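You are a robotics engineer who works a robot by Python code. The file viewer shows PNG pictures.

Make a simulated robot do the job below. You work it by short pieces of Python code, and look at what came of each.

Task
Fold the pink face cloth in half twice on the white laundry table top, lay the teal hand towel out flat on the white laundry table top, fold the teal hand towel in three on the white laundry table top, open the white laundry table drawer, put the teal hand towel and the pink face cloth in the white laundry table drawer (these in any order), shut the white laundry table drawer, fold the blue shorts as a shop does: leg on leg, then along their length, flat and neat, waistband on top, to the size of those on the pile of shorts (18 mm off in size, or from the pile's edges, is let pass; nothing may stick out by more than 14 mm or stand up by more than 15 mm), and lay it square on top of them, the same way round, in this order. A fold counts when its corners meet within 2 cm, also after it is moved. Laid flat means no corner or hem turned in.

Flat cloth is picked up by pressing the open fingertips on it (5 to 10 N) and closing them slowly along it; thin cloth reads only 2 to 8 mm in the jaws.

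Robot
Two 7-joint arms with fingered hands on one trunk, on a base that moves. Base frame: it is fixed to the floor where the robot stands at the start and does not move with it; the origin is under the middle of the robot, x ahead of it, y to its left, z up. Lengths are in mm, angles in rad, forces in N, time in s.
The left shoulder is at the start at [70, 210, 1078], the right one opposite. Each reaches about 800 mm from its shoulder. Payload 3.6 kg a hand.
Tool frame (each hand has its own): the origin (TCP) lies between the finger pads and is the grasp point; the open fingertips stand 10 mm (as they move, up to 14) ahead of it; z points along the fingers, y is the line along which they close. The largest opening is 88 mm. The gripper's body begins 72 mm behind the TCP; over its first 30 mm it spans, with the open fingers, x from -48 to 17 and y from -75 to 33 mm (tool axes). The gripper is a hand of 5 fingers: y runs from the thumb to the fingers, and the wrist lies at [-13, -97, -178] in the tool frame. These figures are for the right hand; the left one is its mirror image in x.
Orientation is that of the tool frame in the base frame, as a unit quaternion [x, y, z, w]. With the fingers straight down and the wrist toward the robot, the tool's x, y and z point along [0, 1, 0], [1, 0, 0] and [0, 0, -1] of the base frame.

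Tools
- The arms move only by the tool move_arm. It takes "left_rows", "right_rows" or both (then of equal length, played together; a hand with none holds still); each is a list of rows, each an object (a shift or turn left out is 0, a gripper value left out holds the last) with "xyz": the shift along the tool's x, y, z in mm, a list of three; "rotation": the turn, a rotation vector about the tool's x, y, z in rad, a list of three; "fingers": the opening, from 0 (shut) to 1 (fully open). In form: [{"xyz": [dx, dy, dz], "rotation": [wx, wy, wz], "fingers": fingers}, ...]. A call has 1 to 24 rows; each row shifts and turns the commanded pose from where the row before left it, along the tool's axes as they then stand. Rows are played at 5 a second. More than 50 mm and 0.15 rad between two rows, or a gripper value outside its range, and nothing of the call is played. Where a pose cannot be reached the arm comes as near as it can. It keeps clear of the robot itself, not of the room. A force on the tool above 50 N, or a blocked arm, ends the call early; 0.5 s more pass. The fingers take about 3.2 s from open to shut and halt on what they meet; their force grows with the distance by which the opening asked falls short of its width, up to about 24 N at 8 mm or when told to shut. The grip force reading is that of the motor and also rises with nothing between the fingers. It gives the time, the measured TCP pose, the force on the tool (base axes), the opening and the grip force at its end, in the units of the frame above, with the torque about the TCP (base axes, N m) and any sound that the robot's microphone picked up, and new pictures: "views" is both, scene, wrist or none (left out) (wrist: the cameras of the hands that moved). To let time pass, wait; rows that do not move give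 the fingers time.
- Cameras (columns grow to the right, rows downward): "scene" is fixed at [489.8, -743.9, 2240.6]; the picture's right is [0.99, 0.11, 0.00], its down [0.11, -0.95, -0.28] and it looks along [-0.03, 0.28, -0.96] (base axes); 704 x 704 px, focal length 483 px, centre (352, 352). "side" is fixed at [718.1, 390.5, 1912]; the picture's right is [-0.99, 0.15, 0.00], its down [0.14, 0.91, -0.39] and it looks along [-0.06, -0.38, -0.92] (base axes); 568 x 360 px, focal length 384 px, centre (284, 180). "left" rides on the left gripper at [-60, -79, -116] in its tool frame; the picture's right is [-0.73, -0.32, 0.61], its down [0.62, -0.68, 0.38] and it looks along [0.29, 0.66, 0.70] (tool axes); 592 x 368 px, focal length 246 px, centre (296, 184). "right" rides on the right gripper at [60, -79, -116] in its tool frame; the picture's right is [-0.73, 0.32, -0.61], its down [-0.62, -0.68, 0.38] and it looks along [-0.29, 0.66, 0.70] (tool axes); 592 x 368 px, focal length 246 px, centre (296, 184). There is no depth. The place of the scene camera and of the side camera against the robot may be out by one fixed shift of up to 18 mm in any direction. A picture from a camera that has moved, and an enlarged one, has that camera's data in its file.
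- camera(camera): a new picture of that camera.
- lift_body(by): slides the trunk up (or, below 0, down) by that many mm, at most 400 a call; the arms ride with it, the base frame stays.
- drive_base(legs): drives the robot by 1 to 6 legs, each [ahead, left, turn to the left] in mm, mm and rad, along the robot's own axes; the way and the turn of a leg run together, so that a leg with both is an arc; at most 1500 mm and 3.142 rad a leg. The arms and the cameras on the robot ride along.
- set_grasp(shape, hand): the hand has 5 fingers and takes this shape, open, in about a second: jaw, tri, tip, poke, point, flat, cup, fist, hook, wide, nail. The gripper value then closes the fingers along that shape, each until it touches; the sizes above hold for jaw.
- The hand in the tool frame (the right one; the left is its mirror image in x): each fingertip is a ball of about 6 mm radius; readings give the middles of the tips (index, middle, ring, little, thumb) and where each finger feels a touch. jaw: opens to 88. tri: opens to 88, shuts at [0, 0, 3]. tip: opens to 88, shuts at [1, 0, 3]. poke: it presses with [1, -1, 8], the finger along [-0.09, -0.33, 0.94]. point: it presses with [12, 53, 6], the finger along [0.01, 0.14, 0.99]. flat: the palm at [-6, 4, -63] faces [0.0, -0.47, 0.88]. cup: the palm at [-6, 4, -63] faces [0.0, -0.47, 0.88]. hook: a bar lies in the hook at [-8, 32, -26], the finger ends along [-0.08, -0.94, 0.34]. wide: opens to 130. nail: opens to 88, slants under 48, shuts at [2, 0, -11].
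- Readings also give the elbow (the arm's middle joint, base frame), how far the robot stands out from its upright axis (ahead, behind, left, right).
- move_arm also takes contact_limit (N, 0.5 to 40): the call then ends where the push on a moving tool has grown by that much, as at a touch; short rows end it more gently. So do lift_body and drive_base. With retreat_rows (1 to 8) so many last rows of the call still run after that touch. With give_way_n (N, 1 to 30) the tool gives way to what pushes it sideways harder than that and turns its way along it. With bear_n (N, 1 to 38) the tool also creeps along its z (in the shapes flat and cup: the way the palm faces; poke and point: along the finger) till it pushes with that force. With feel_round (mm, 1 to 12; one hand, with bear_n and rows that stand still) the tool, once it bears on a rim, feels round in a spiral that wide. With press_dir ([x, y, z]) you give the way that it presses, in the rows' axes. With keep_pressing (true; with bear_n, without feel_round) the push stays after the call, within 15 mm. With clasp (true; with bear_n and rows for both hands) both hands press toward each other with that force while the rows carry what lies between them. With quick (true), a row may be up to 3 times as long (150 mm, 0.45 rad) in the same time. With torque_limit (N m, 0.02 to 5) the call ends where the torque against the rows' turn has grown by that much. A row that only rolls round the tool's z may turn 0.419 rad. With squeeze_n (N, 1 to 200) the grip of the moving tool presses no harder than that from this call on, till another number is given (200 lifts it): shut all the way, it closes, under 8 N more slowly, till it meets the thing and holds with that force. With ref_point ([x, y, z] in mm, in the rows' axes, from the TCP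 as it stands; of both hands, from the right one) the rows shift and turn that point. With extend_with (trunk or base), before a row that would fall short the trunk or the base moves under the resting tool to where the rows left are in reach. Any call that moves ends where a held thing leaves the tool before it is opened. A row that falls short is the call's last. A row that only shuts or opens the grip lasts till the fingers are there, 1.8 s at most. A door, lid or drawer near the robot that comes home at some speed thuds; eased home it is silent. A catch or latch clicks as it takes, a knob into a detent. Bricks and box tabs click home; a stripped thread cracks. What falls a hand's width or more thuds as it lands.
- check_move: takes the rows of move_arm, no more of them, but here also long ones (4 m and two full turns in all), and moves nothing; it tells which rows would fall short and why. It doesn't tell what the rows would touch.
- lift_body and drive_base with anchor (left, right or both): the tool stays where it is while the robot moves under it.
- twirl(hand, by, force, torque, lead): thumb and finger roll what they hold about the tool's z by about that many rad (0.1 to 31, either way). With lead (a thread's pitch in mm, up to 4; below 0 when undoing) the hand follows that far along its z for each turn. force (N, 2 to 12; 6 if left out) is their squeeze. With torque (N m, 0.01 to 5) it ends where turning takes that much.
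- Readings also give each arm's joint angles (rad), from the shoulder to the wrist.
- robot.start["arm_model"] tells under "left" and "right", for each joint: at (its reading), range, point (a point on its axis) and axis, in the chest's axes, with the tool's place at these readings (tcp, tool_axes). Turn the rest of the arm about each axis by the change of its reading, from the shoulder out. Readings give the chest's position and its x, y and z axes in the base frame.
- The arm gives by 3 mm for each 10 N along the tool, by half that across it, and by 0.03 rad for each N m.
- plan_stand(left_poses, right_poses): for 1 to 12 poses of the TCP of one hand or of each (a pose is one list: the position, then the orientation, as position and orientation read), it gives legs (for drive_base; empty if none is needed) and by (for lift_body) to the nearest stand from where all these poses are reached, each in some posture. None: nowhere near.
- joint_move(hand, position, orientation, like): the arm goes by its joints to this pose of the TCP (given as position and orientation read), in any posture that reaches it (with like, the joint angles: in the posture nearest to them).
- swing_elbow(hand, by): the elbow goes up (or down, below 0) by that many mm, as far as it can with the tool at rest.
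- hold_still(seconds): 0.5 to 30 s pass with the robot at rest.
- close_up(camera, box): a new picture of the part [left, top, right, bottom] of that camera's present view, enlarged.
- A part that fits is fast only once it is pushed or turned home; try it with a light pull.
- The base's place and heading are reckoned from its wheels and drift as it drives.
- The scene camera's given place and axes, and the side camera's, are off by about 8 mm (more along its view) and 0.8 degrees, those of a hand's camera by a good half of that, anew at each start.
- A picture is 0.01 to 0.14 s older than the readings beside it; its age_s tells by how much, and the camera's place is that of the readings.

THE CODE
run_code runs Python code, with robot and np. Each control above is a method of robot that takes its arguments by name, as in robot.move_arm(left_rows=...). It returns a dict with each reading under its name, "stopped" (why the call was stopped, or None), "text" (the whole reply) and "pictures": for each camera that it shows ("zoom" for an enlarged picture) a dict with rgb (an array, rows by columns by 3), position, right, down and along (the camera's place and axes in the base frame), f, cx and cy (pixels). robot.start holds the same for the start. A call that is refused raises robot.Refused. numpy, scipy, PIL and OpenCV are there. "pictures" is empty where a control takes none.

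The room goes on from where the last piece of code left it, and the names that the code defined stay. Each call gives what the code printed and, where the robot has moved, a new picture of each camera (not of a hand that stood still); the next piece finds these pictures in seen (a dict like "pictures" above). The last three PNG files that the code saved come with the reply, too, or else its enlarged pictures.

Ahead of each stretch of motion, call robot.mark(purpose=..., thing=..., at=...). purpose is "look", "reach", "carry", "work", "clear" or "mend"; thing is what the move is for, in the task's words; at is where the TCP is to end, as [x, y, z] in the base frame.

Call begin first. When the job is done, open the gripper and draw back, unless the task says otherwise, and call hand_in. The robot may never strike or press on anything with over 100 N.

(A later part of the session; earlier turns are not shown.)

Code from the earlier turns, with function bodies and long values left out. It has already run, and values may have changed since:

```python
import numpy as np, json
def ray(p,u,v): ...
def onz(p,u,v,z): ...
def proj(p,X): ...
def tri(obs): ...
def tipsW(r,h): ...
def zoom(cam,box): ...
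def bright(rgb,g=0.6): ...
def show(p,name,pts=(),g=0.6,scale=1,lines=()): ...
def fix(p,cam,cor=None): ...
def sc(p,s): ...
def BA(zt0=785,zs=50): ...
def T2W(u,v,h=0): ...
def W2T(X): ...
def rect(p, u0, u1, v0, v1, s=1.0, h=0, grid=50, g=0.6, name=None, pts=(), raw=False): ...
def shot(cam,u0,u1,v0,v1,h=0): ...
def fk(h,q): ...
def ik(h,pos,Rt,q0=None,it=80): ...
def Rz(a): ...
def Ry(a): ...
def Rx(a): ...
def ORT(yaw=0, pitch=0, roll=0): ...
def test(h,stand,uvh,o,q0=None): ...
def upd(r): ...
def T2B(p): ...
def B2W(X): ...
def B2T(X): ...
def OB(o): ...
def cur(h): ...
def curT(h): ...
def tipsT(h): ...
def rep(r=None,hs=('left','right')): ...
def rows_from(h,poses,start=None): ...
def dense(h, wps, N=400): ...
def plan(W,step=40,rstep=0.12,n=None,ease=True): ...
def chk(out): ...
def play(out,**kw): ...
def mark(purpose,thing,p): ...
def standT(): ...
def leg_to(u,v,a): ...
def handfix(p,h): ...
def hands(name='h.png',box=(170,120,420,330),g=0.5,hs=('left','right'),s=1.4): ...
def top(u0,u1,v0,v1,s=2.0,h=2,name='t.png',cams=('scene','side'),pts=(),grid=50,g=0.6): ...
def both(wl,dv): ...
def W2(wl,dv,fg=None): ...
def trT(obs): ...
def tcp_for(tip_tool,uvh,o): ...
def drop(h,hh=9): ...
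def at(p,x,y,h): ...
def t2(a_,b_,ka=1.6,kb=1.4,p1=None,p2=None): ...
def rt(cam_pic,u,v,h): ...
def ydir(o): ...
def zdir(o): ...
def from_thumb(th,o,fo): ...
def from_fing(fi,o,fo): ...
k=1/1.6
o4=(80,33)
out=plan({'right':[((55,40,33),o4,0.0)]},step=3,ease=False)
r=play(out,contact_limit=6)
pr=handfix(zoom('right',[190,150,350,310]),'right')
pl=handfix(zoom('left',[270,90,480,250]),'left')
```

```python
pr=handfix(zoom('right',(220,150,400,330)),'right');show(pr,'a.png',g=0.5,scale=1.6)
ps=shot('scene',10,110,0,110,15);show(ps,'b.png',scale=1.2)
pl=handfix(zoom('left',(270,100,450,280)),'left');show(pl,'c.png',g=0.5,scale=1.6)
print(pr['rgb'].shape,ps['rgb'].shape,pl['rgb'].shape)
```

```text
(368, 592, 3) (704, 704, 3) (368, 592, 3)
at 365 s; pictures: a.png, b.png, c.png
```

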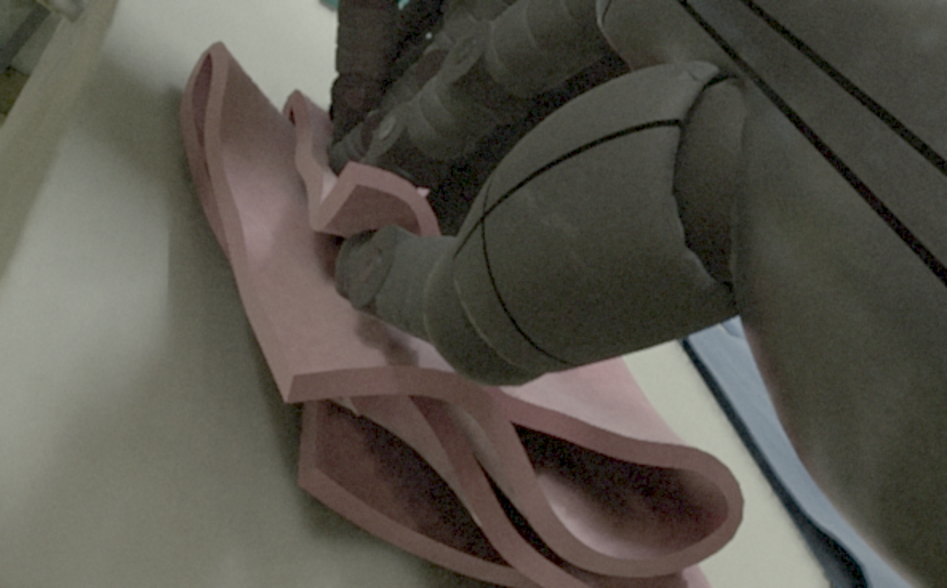

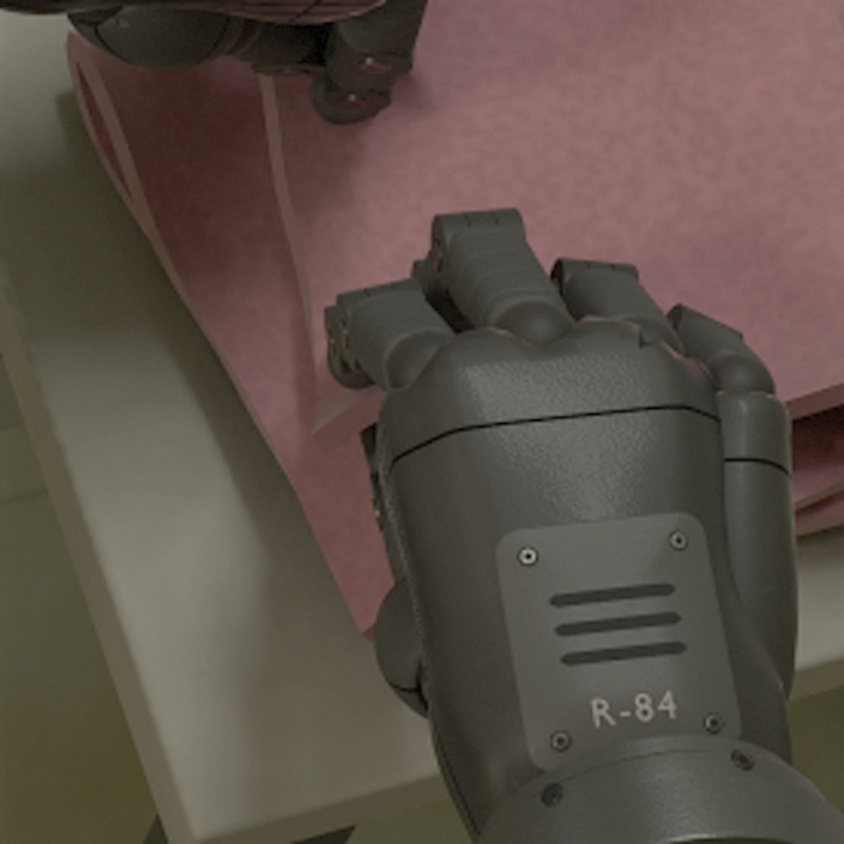

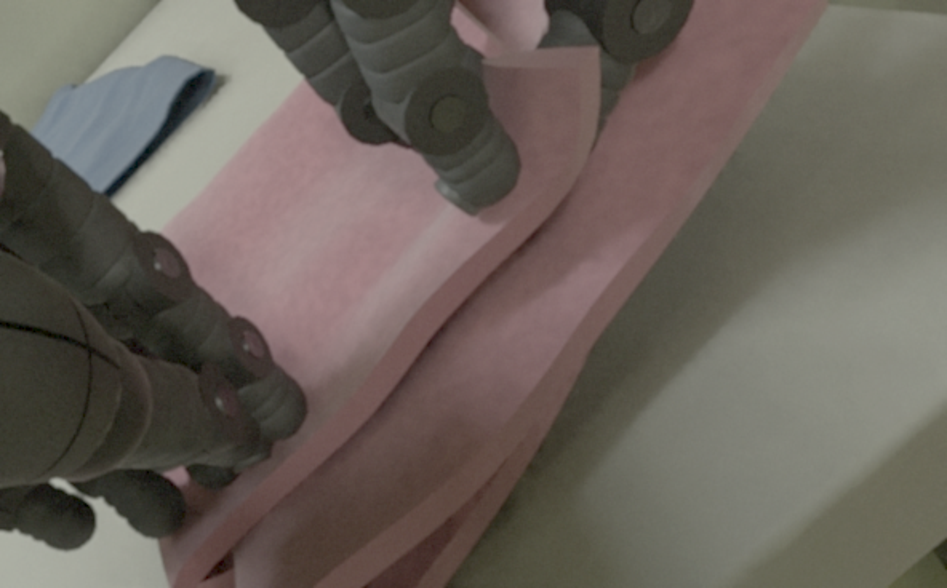

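```python
print('BL',trT([(pr,350*k,170*k),(pl,595*k,55*k),(ps,320/1.2,440/1.2)]))
print('BL',trT([(pr,350*k,170*k),(pl,595*k,55*k)]))
print('TL',trT([(pr,290*k,390*k),(ps,368/1.2,636/1.2)]), at(pr,290*k,390*k,20),at(pr,290*k,390*k,25))
print('BR',at(pr,305*k,480*k,3))
print('C',at(pr,335*k,402*k,10),at(pr,335*k,402*k,14))
print('M in',at(pr,218*k,48*k,12),'M out',at(pr,297*k,95*k,15))
```

```text
BL (array([34.6, 50.7, 43.3]), [0.7, 0.6, 0.3])
BL (array([34.5, 50.4, 43.3]), [0.6, 0.6])
TL (array([36.3, 20.9, 23.3]), [0.1, 0.1]) [39.4 24.9 20. ] [34.9 18.7 25. ]
BR [56.7 28.3  3. ]
C [58.4 39.9 10. ] [54.3 34.7 14. ]
M in [ 27.2 143.5  12. ] M out [ 51.7 141.4  15. ]
at 365 s; pictures: none, as the robot has not moved
```

```python
ol=(-12,20)
out=plan({'left':[((62,120,31),ol,None),((42,113,31),ol,None),((35,110,19),ol,None)]},step=18)
r=chk(out)
if 'every row is in reach' in r['text']:
    mark('mend','pink face cloth',(35,110,12))
    r=play(out)
    r=upd(robot.move_arm(left_rows=[{}]*5,bear_n=6,press_dir=[0,-np.sin(np.radians(20)),np.cos(np.radians(20))]))
    rep(r)
print(tipsT('left'))
top(-20,220,-30,210,s=3,h=10,name='t.png');hands('h.png')
```

```text
5 rows: every row is in reach
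left fingertips at the last pose, as now bent (base frame): [[662.0, -202.0, 795.0], [661.0, -186.0, 793.0], [653.0, -174.0, 797.0], [649.0, -163.0, 807.0], [661.0, -194.0, 796.0]]
left T [ 36.  110.2  18.4] o [-11.9  20.   -0.1] F [0.8, 0.9, 6.3] w 0.0 g 6.2 q [ 1.68  0.1  -2.16  1.97  0.41 -1.36  2.12]
right T [53.3 53.4 32.7] o [80.2 32.9 -0.3] F [0.5, 0.5, -0.2] w 3.6 g 8.0 q [ 0.91  0.96 -1.2   1.63 -0.72  0.78  1.7 ]
t 367.5 chest z 1079.8
[[ 37.136 103.746  16.231]
 [ 41.648 119.654  13.955]
 [ 38.722 133.357  17.293]
 [ 39.704 145.126  28.337]
 [ 39.565 112.126  16.771]]
at 368 s; pictures: scene, left, side, t.png, h.png
```

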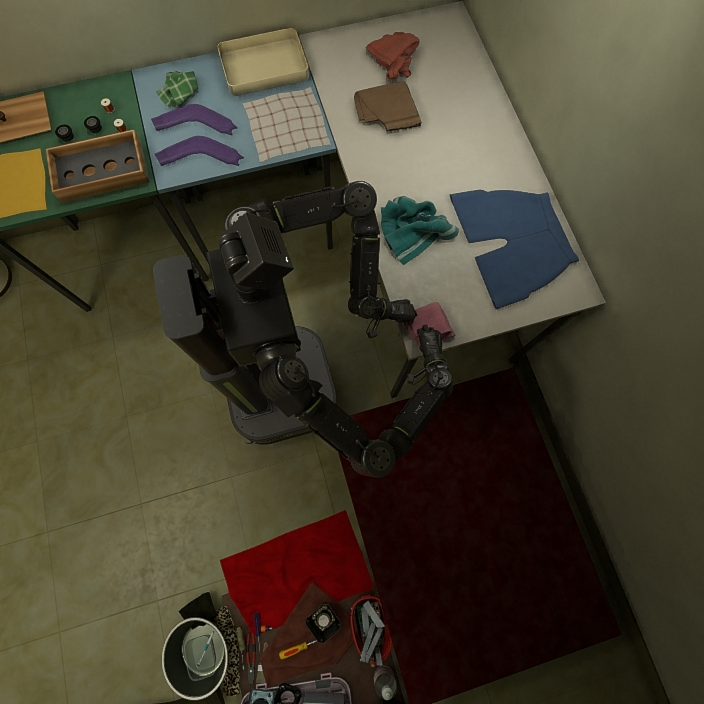

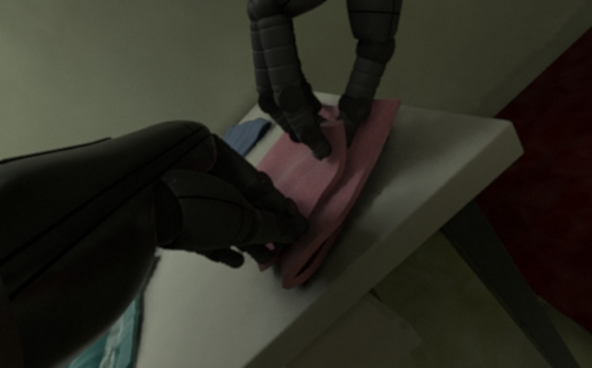

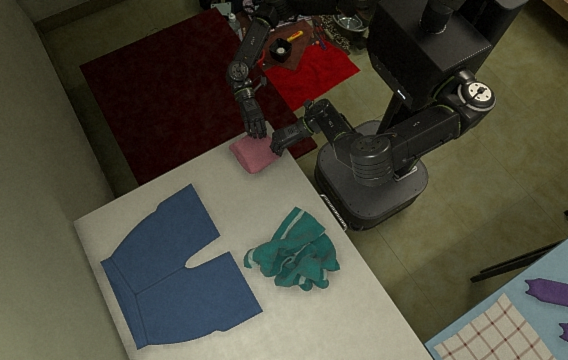

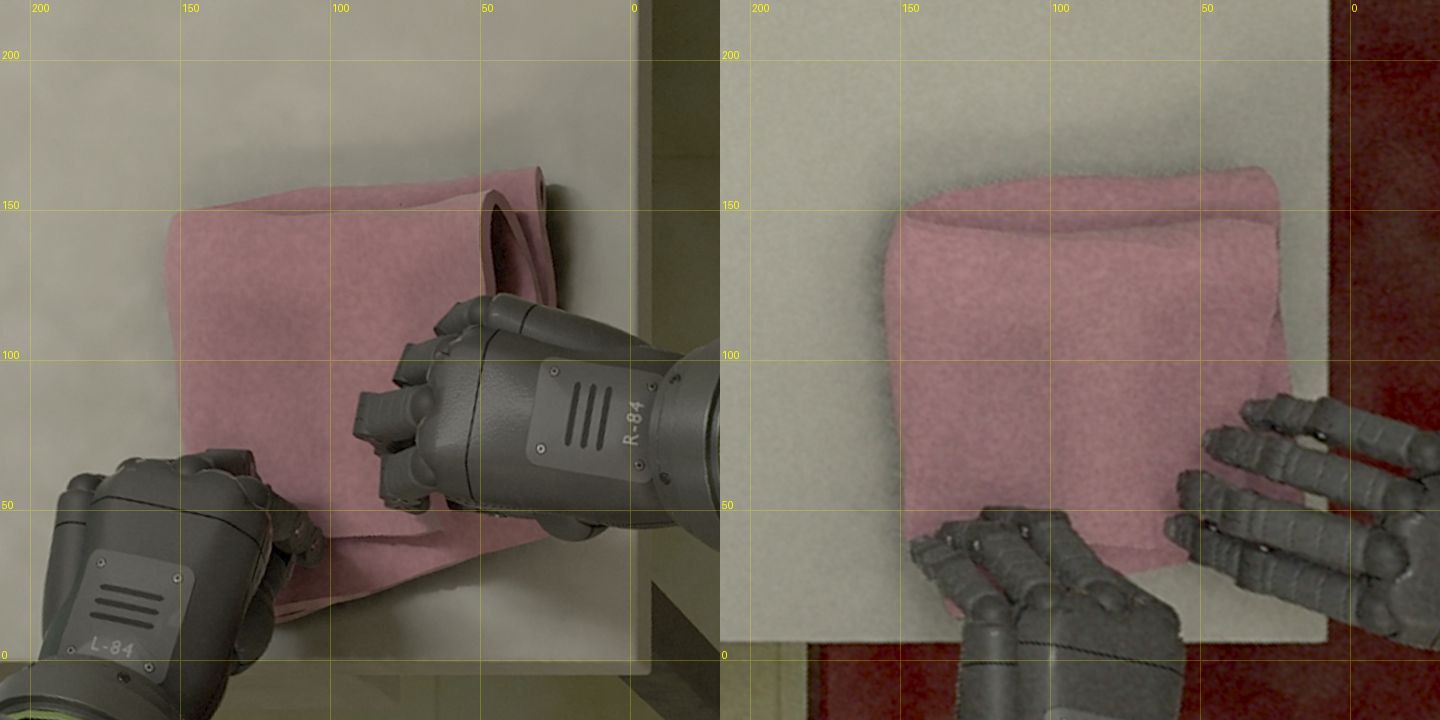

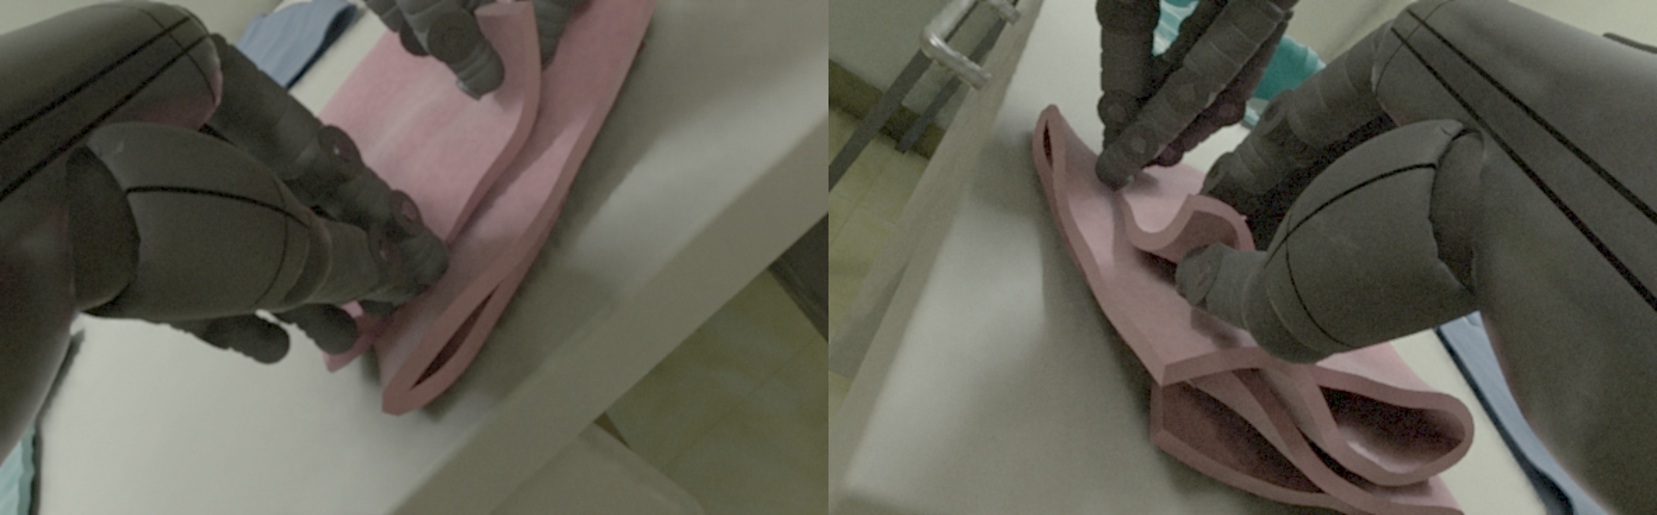

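```python
pr=handfix(zoom('right',(220,150,400,330)),'right');show(pr,'a.png',g=0.5,scale=1.6)
ps=shot('scene',10,110,0,110,15);show(ps,'b.png',scale=1.2)
pl=handfix(zoom('left',(250,90,450,290)),'left');show(pl,'c.png',g=0.5,scale=1.6)
```

```text
at 368 s; pictures: a.png, b.png, c.png
```

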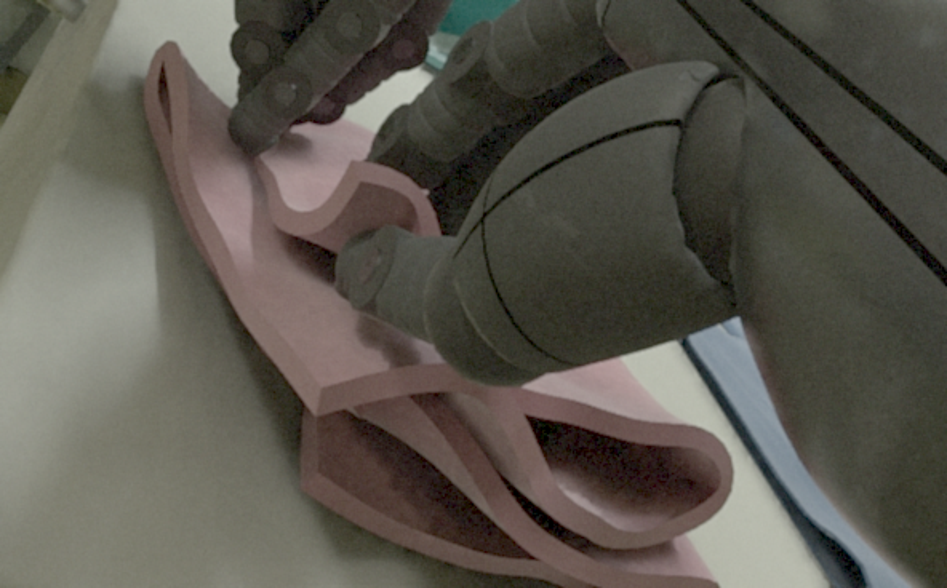

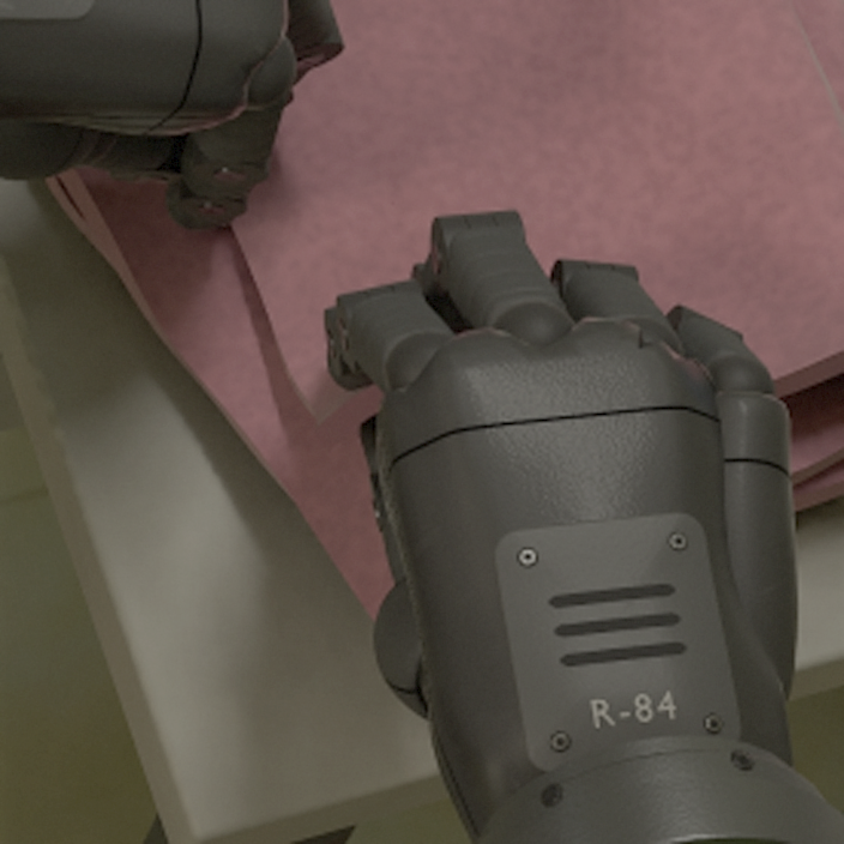

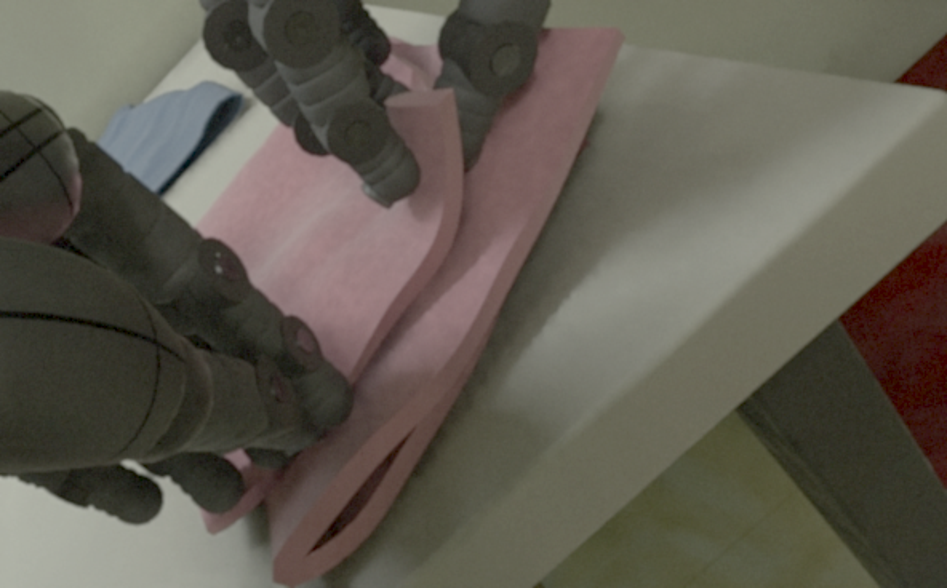

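```python
print('BL',trT([(pr,355*k,165*k),(pl,450*k,95*k),(ps,317/1.2,420/1.2)]))
print('TL',trT([(pr,318*k,400*k),(pl,617*k,36*k)]))
print('BR',at(pr,307*k,485*k,3))
print('C',at(pr,345*k,410*k,10),at(pr,345*k,410*k,14))
```

```text
BL (array([34.8, 52.1, 44. ]), [0.6, 1.8, 2.1])
TL (array([40.6, 19.9, 25.2]), [0.7, 0.7])
BR [57.1 27.4  3. ]
C [60.7 39.1 10. ] [56.5 34.  14. ]
at 368 s; pictures: none, as the robot has not moved
```

```python
out=plan({'left':[((35,110,34),ol,None),((27,109,37),ol,None),((23,108,30),ol,None),((23,108,16),ol,None)]},step=14)
r=chk(out)
if 'every row is in reach' in r['text']:
    mark('mend','pink face cloth',(23,108,14))
    r=play(out)
    r=upd(robot.move_arm(left_rows=[{}]*4,bear_n=6,press_dir=[0,-np.sin(np.radians(20)),np.cos(np.radians(20))]))
    rep(r)
print(tipsT('left'))
top(-20,220,-30,210,s=3,h=10,name='t.png');hands('h.png')
```

```text
5 rows: every row is in reach
left fingertips at the last pose, as now bent (base frame): [[651.0, -209.0, 792.0], [650.0, -192.0, 790.0], [642.0, -182.0, 794.0], [638.0, -170.0, 804.0], [650.0, -201.0, 793.0]]
left T [ 22.5 107.6  15.9] o [-11.9  20.   -0. ] F [0.8, 0.4, 5.5] w 0.0 g 6.0 q [ 1.66  0.08 -2.17  2.    0.4  -1.4   2.15]
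right T [53.3 53.4 32.7] o [80.2 32.9 -0.3] F [0.4, 0.2, -0.1] w 3.6 g 7.9 q [ 0.91  0.96 -1.2   1.63 -0.72  0.78  1.7 ]
t 370.1 chest z 1080.3
[[ 23.688 101.151  13.727]
 [ 28.201 117.062  11.474]
 [ 25.266 130.761  14.819]
 [ 26.227 142.521  25.876]
 [ 26.115 109.531  14.279]]
at 370 s; pictures: scene, left, side, t.png, h.png
```

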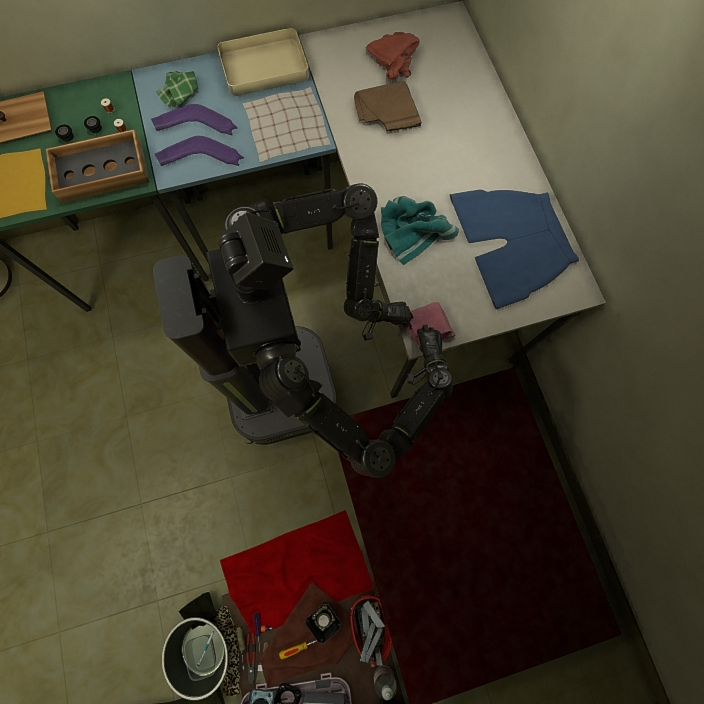

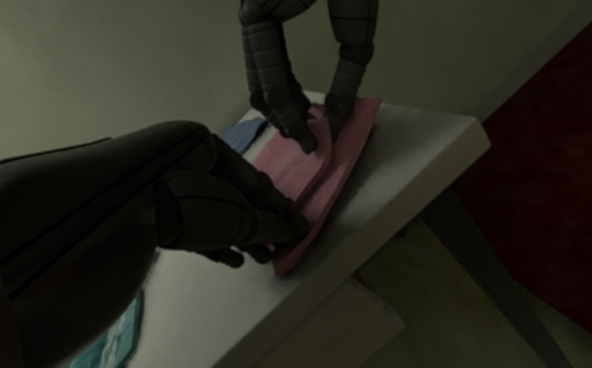

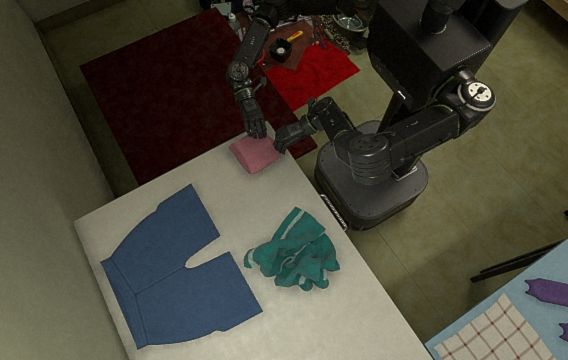

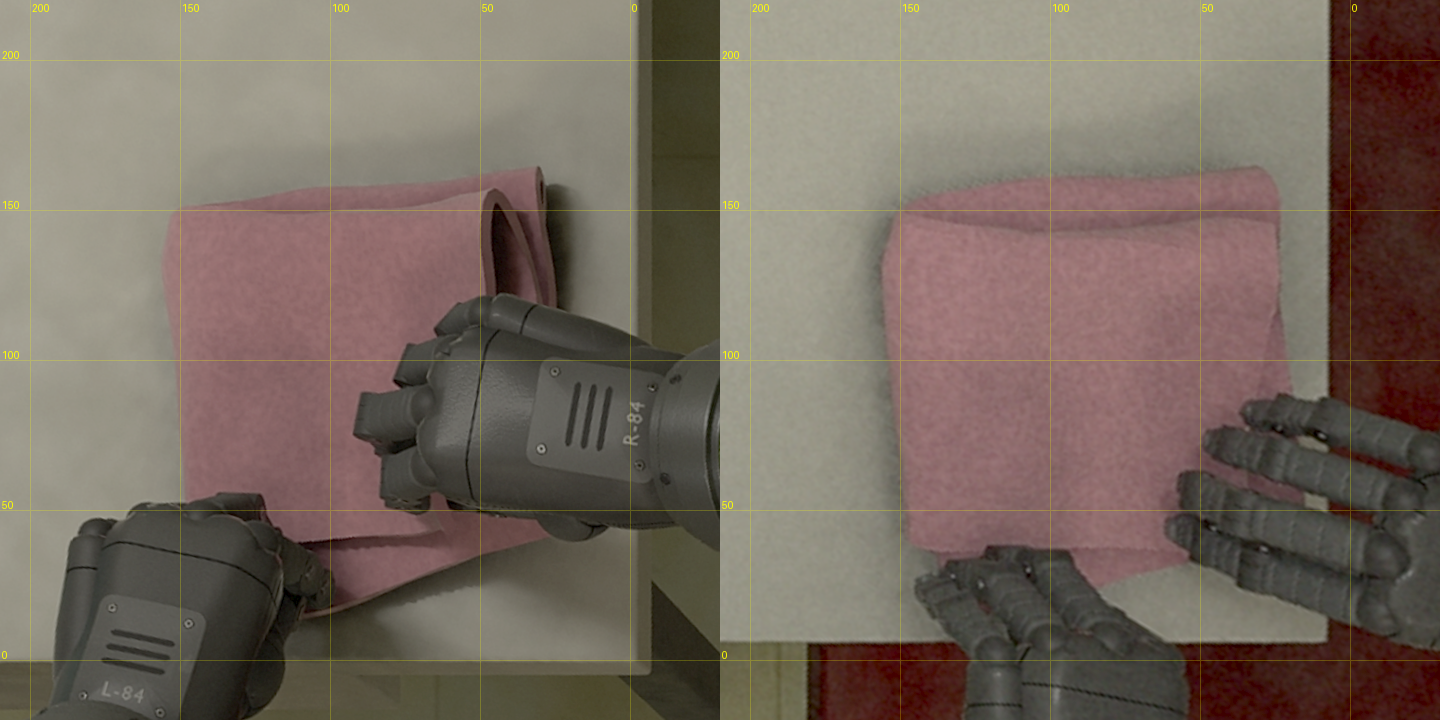

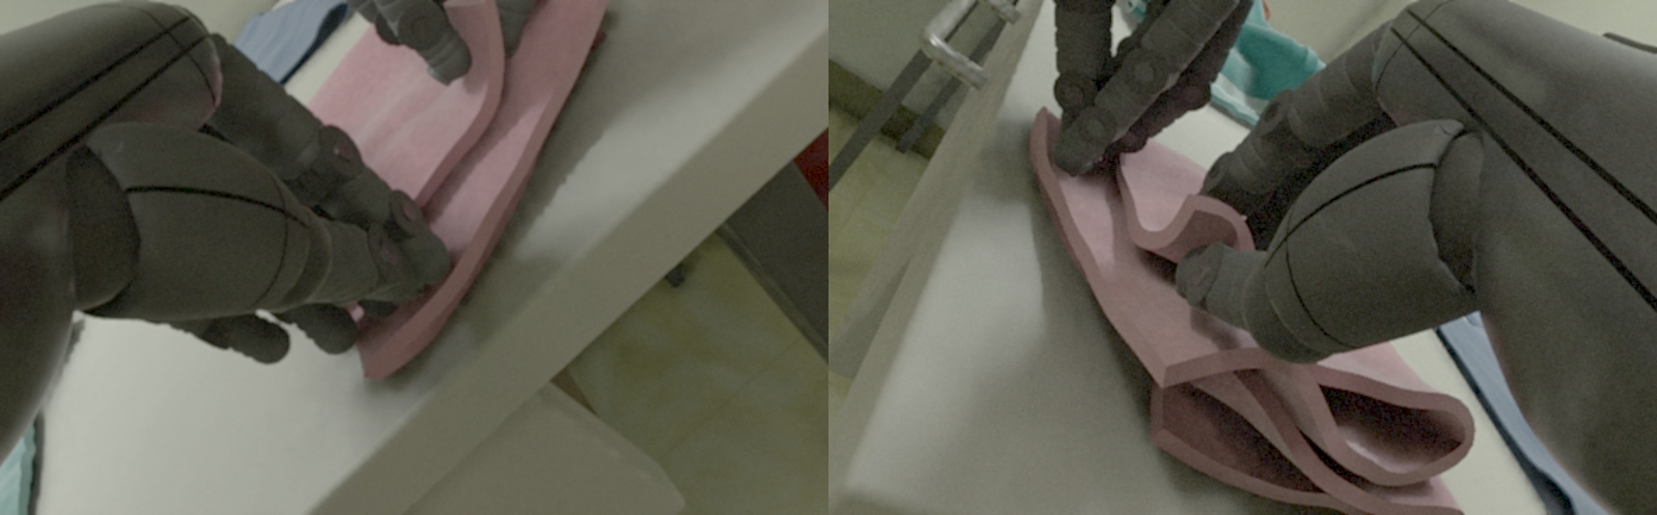

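```python
o4=(80,33)
out=plan({'right':[((56,49,37),o4,None),((62,39,39),o4,None)]},n=5)
r=chk(out)
if 'every row is in reach' in r['text']:
    mark('mend','pink face cloth',(62,39,39))
    r=play(out,contact_limit=5);rep(r)
top(-20,220,-30,210,s=3,h=10,name='t.png')
pr=handfix(zoom('right',(220,150,400,330)),'right');show(pr,'a.png',g=0.5,scale=1.6)
pl=handfix(zoom('left',(250,80,450,280)),'left');show(pl,'c.png',g=0.5,scale=1.6)
```

```text
5 rows: every row is in reach
right fingertips at the last pose, as now bent (base frame): [[703.0, -244.0, 821.0], [718.0, -242.0, 821.0], [733.0, -245.0, 820.0], [746.0, -246.0, 830.0], [711.0, -255.0, 816.0]]
left T [ 22.5 107.5  15.9] o [-11.9  20.   -0. ] F [0.9, 0.5, 5.3] w 0.0 g 5.9 q [ 1.66  0.08 -2.17  2.    0.4  -1.4   2.15]
right T [61.9 39.  39.3] o [80.3 33.  -0.2] F [0.2, 0.7, -0.5] w 3.6 g 8.0 q [ 0.92  0.96 -1.18  1.58 -0.7   0.83  1.69]
t 371.6 chest z 1080.3
at 372 s; pictures: scene, right, side, t.png, a.png, c.png
```

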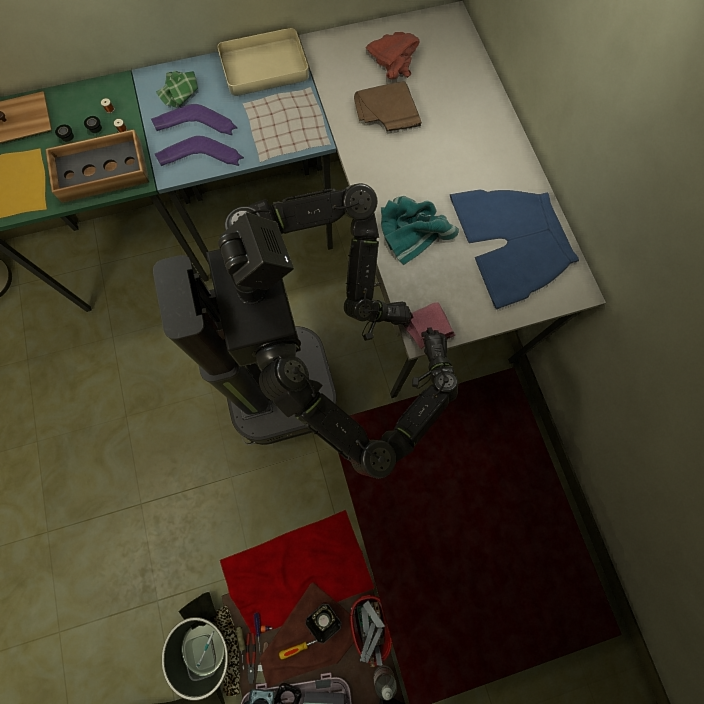

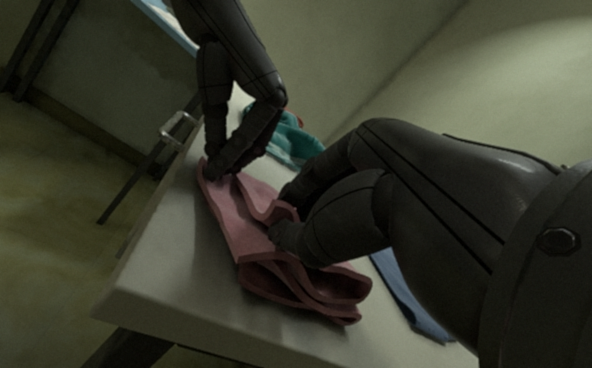

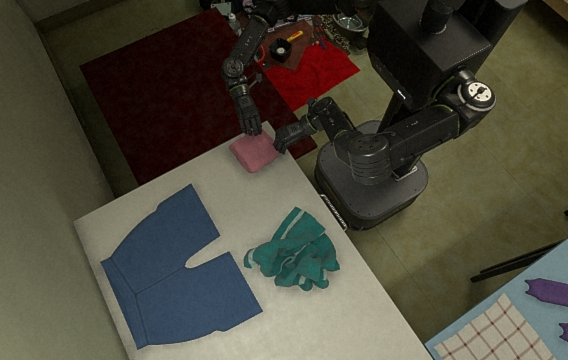

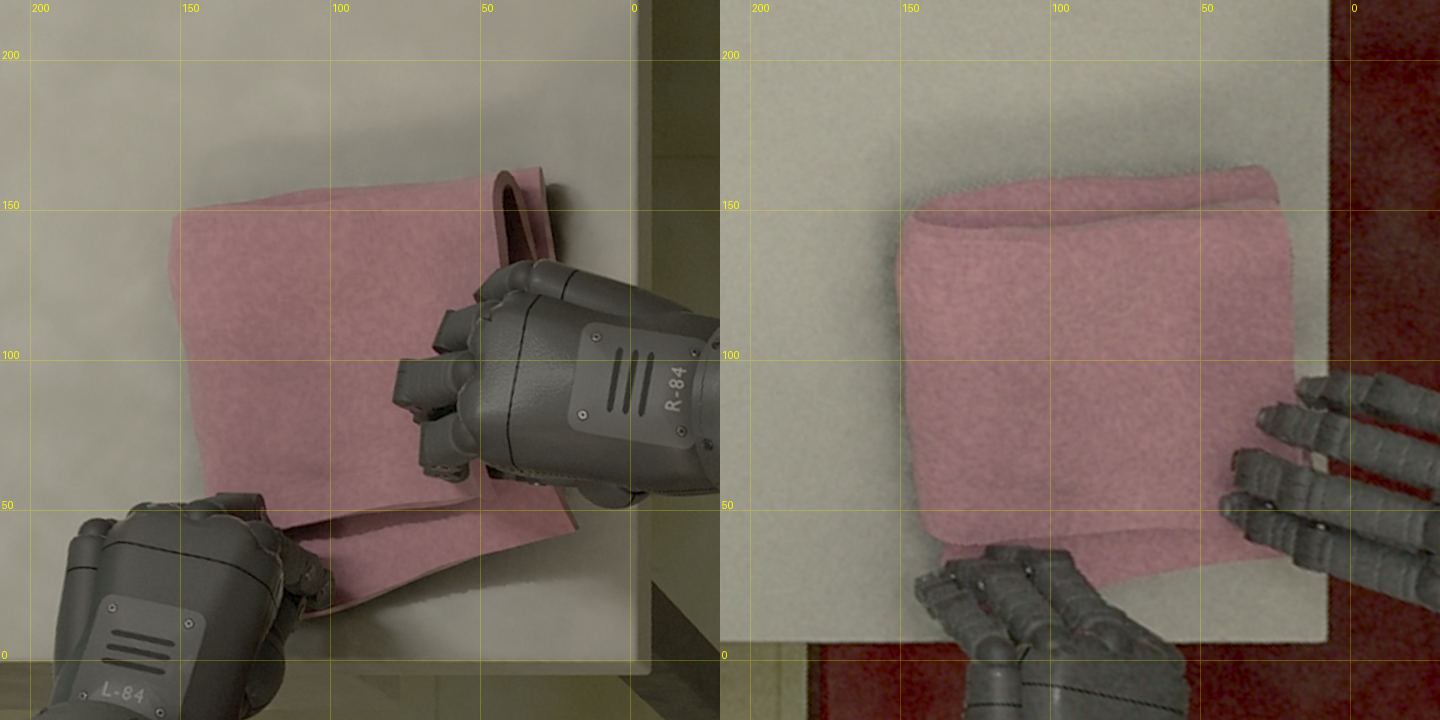

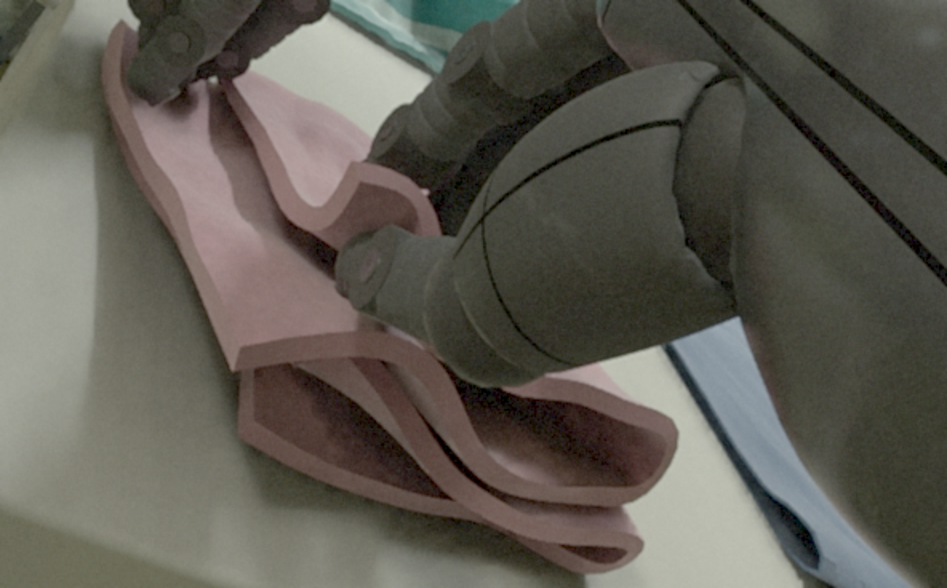

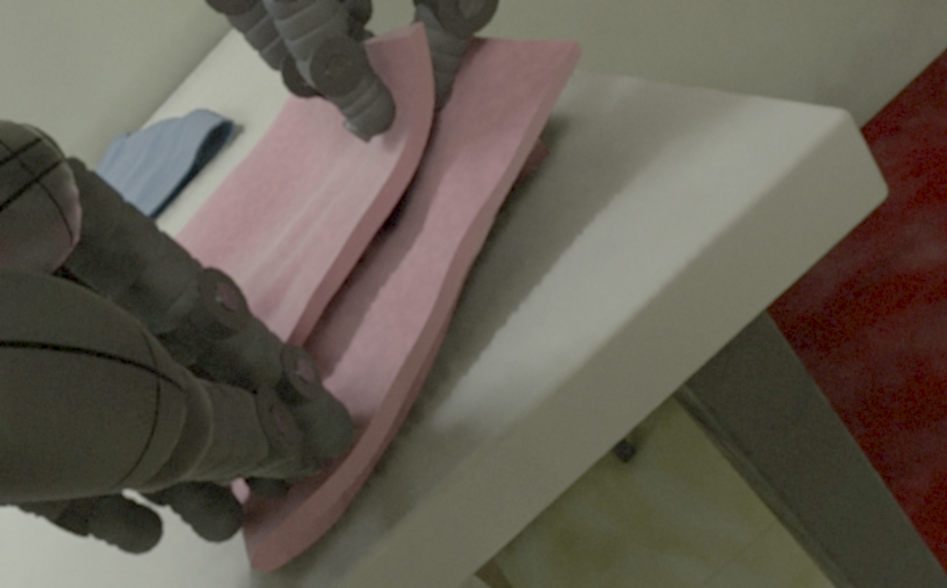

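```python
th=tipsT('right')[4];print(th)
p1=from_thumb(th+[0,-1,0],o4,0.3)
out=plan({'right':[(p1,o4,0.3)]},n=5,ease=False)
for i,rw in enumerate(out['right_rows']): rw['fingers']=[0.1,0.16,0.22,0.28,0.3][i]
mark('clear','pink face cloth',p1+[-4,-30,15])
r=play(out)
out=plan({'right':[(p1+[-2,-16,2],o4,0.3),(p1+[-4,-32,14],o4,0.3)]},n=5)
r=chk(out)
if 'every row is in reach' in r['text']:
    r=play(out)
    out=plan({'left':[((22,108,36),ol,None),((15,112,60),ol,None)]},n=4)
    mark('clear','pink face cloth',(15,112,60))
    r=play(out);rep(r)
top(-20,220,-30,210,s=3,h=10,name='t.png')
pr=handfix(zoom('right',(180,130,400,350)),'right');show(pr,'a.png',g=0.5,scale=1.6)
pl=handfix(zoom('left',(250,120,470,340)),'left');show(pl,'c.png',g=0.5,scale=1.6)
```

```text
[61.321 36.038 36.482]
5 rows: every row is in reach
right fingertips at the last pose, as now bent (base frame): [[708.0, -256.0, 850.0], [722.0, -253.0, 851.0], [736.0, -251.0, 854.0], [750.0, -252.0, 863.0], [721.0, -286.0, 831.0]]
left T [ 15.2 112.5  57.7] o [-12.5  20.    0.1] F [-0.2, 0.6, 0.3] w 0.0 g 2.7 q [ 1.77  0.12 -2.12  2.1   0.49 -1.41  2.13]
right T [60.1 17.9 62.9] o [80.2 33.1 -0. ] F [-0.6, 0.1, -0.7] w 24.3 g 0.1 q [ 0.95  1.02 -1.16  1.61 -0.67  0.88  1.71]
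t 376.0 chest z 1080.8
at 377 s; pictures: scene, right, left, side, t.png, a.png, c.png
```

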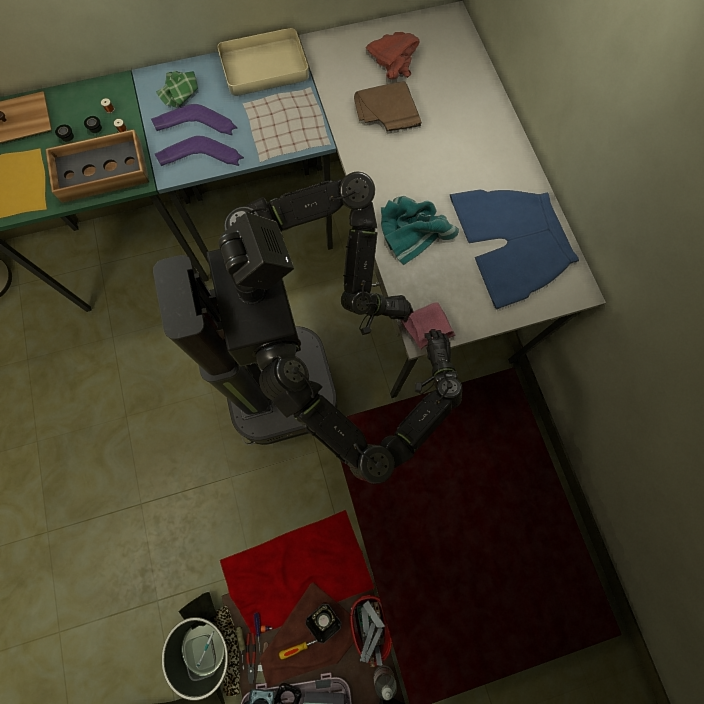

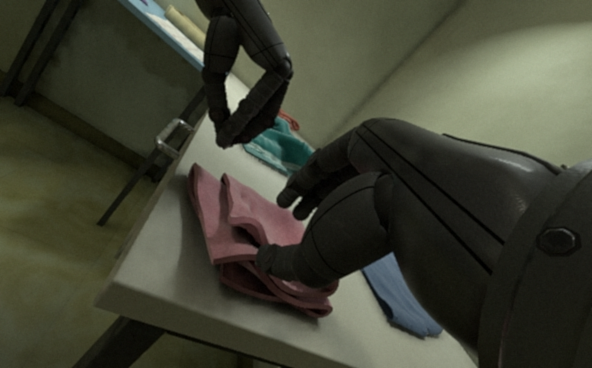

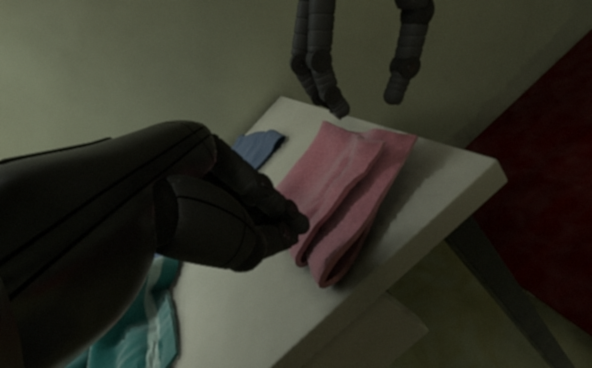

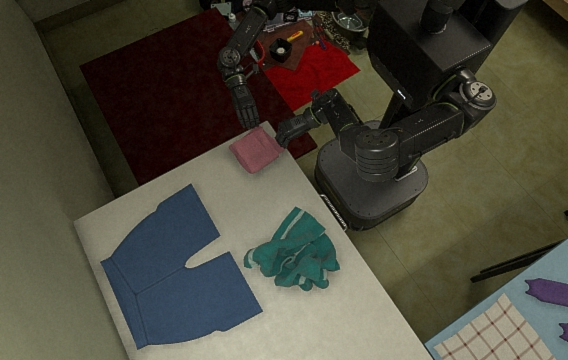

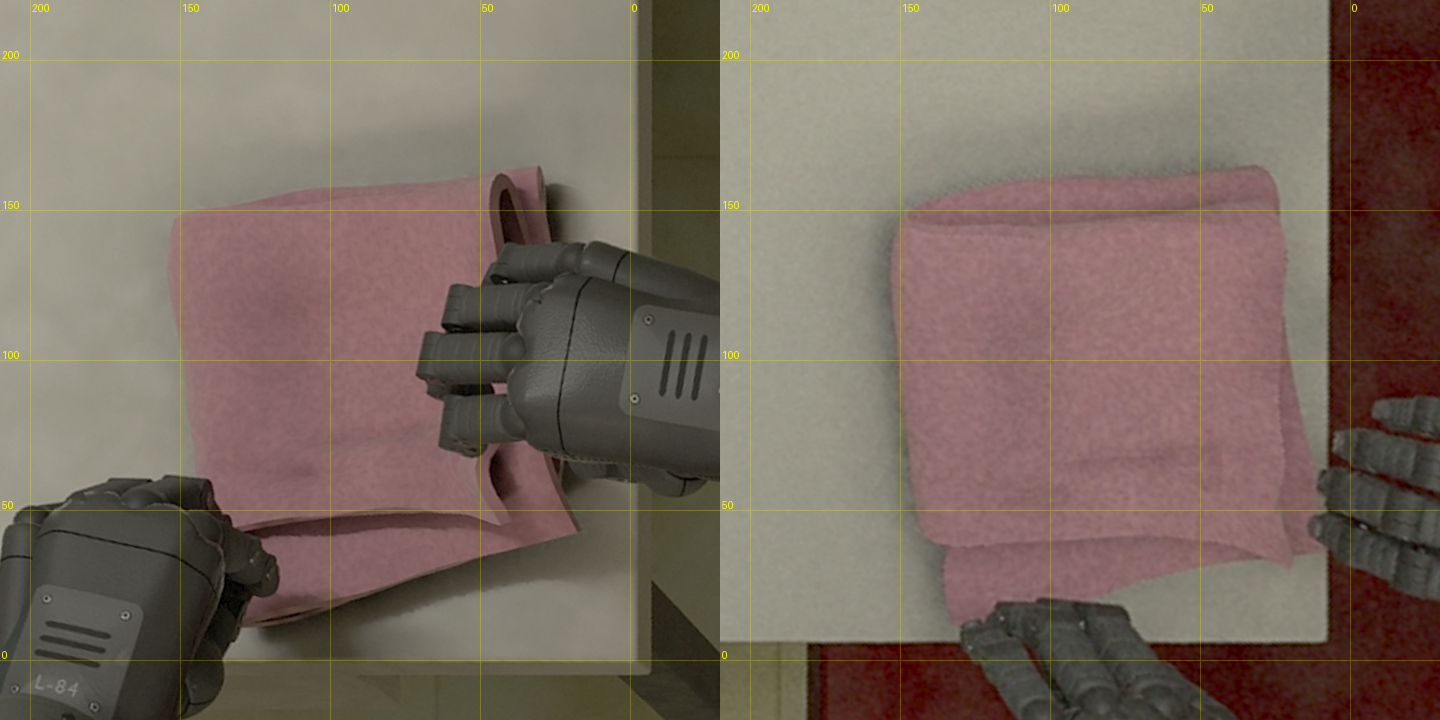

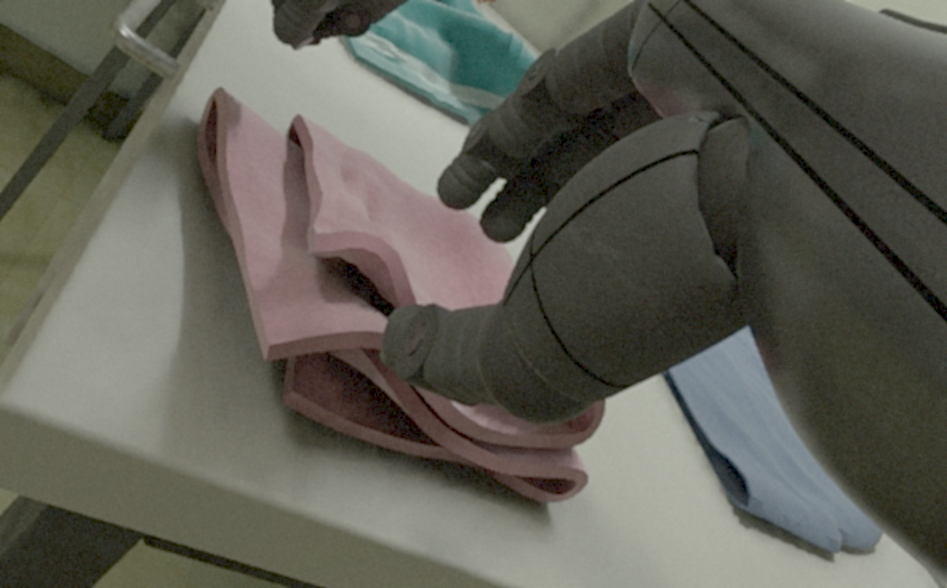

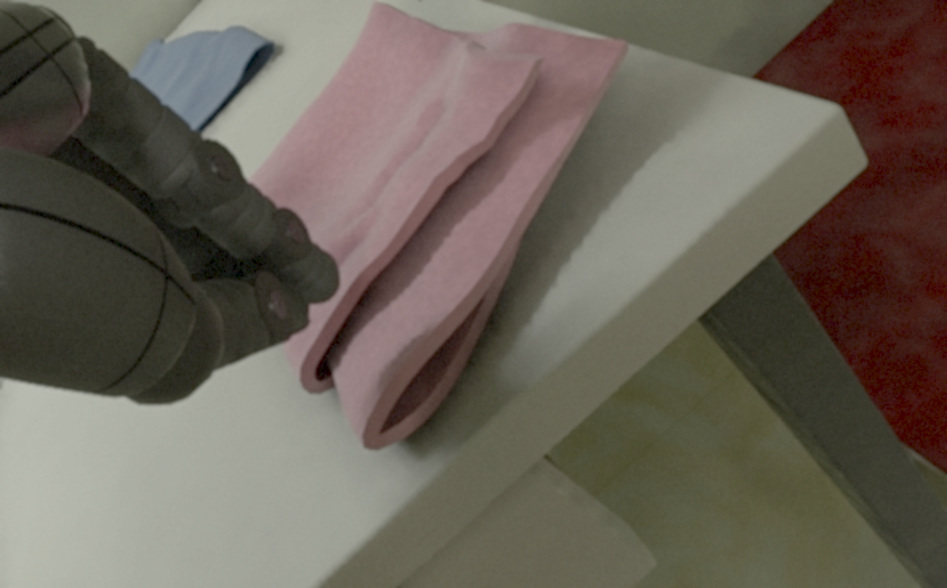

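```python
print('BL',trT([(pr,313*k,243*k),(pl,540*k,59*k)]))
print('TL',trT([(pr,267*k,352*k),(pl,624*k,45*k)]))
print('BR',at(pr,287*k,400*k,3))
pr2=handfix(zoom('right',(205,240,285,300)),'right');show(pr2,'a.png',g=0.4,scale=1.6)
ps=shot('scene',20,110,0,80,15);show(ps,'b.png',scale=1.2)
pd=shot('side',20,110,0,80,15);show(pd,'c.png',scale=1.6)
```

```text
BL (array([39.1, 34.3, 39.4]), [0.8, 0.8])
TL (array([41.1, 15. , 22.8]), [1.1, 1.1])
BR [58.4 24.5  3. ]
at 378 s; pictures: a.png, b.png, c.png
```

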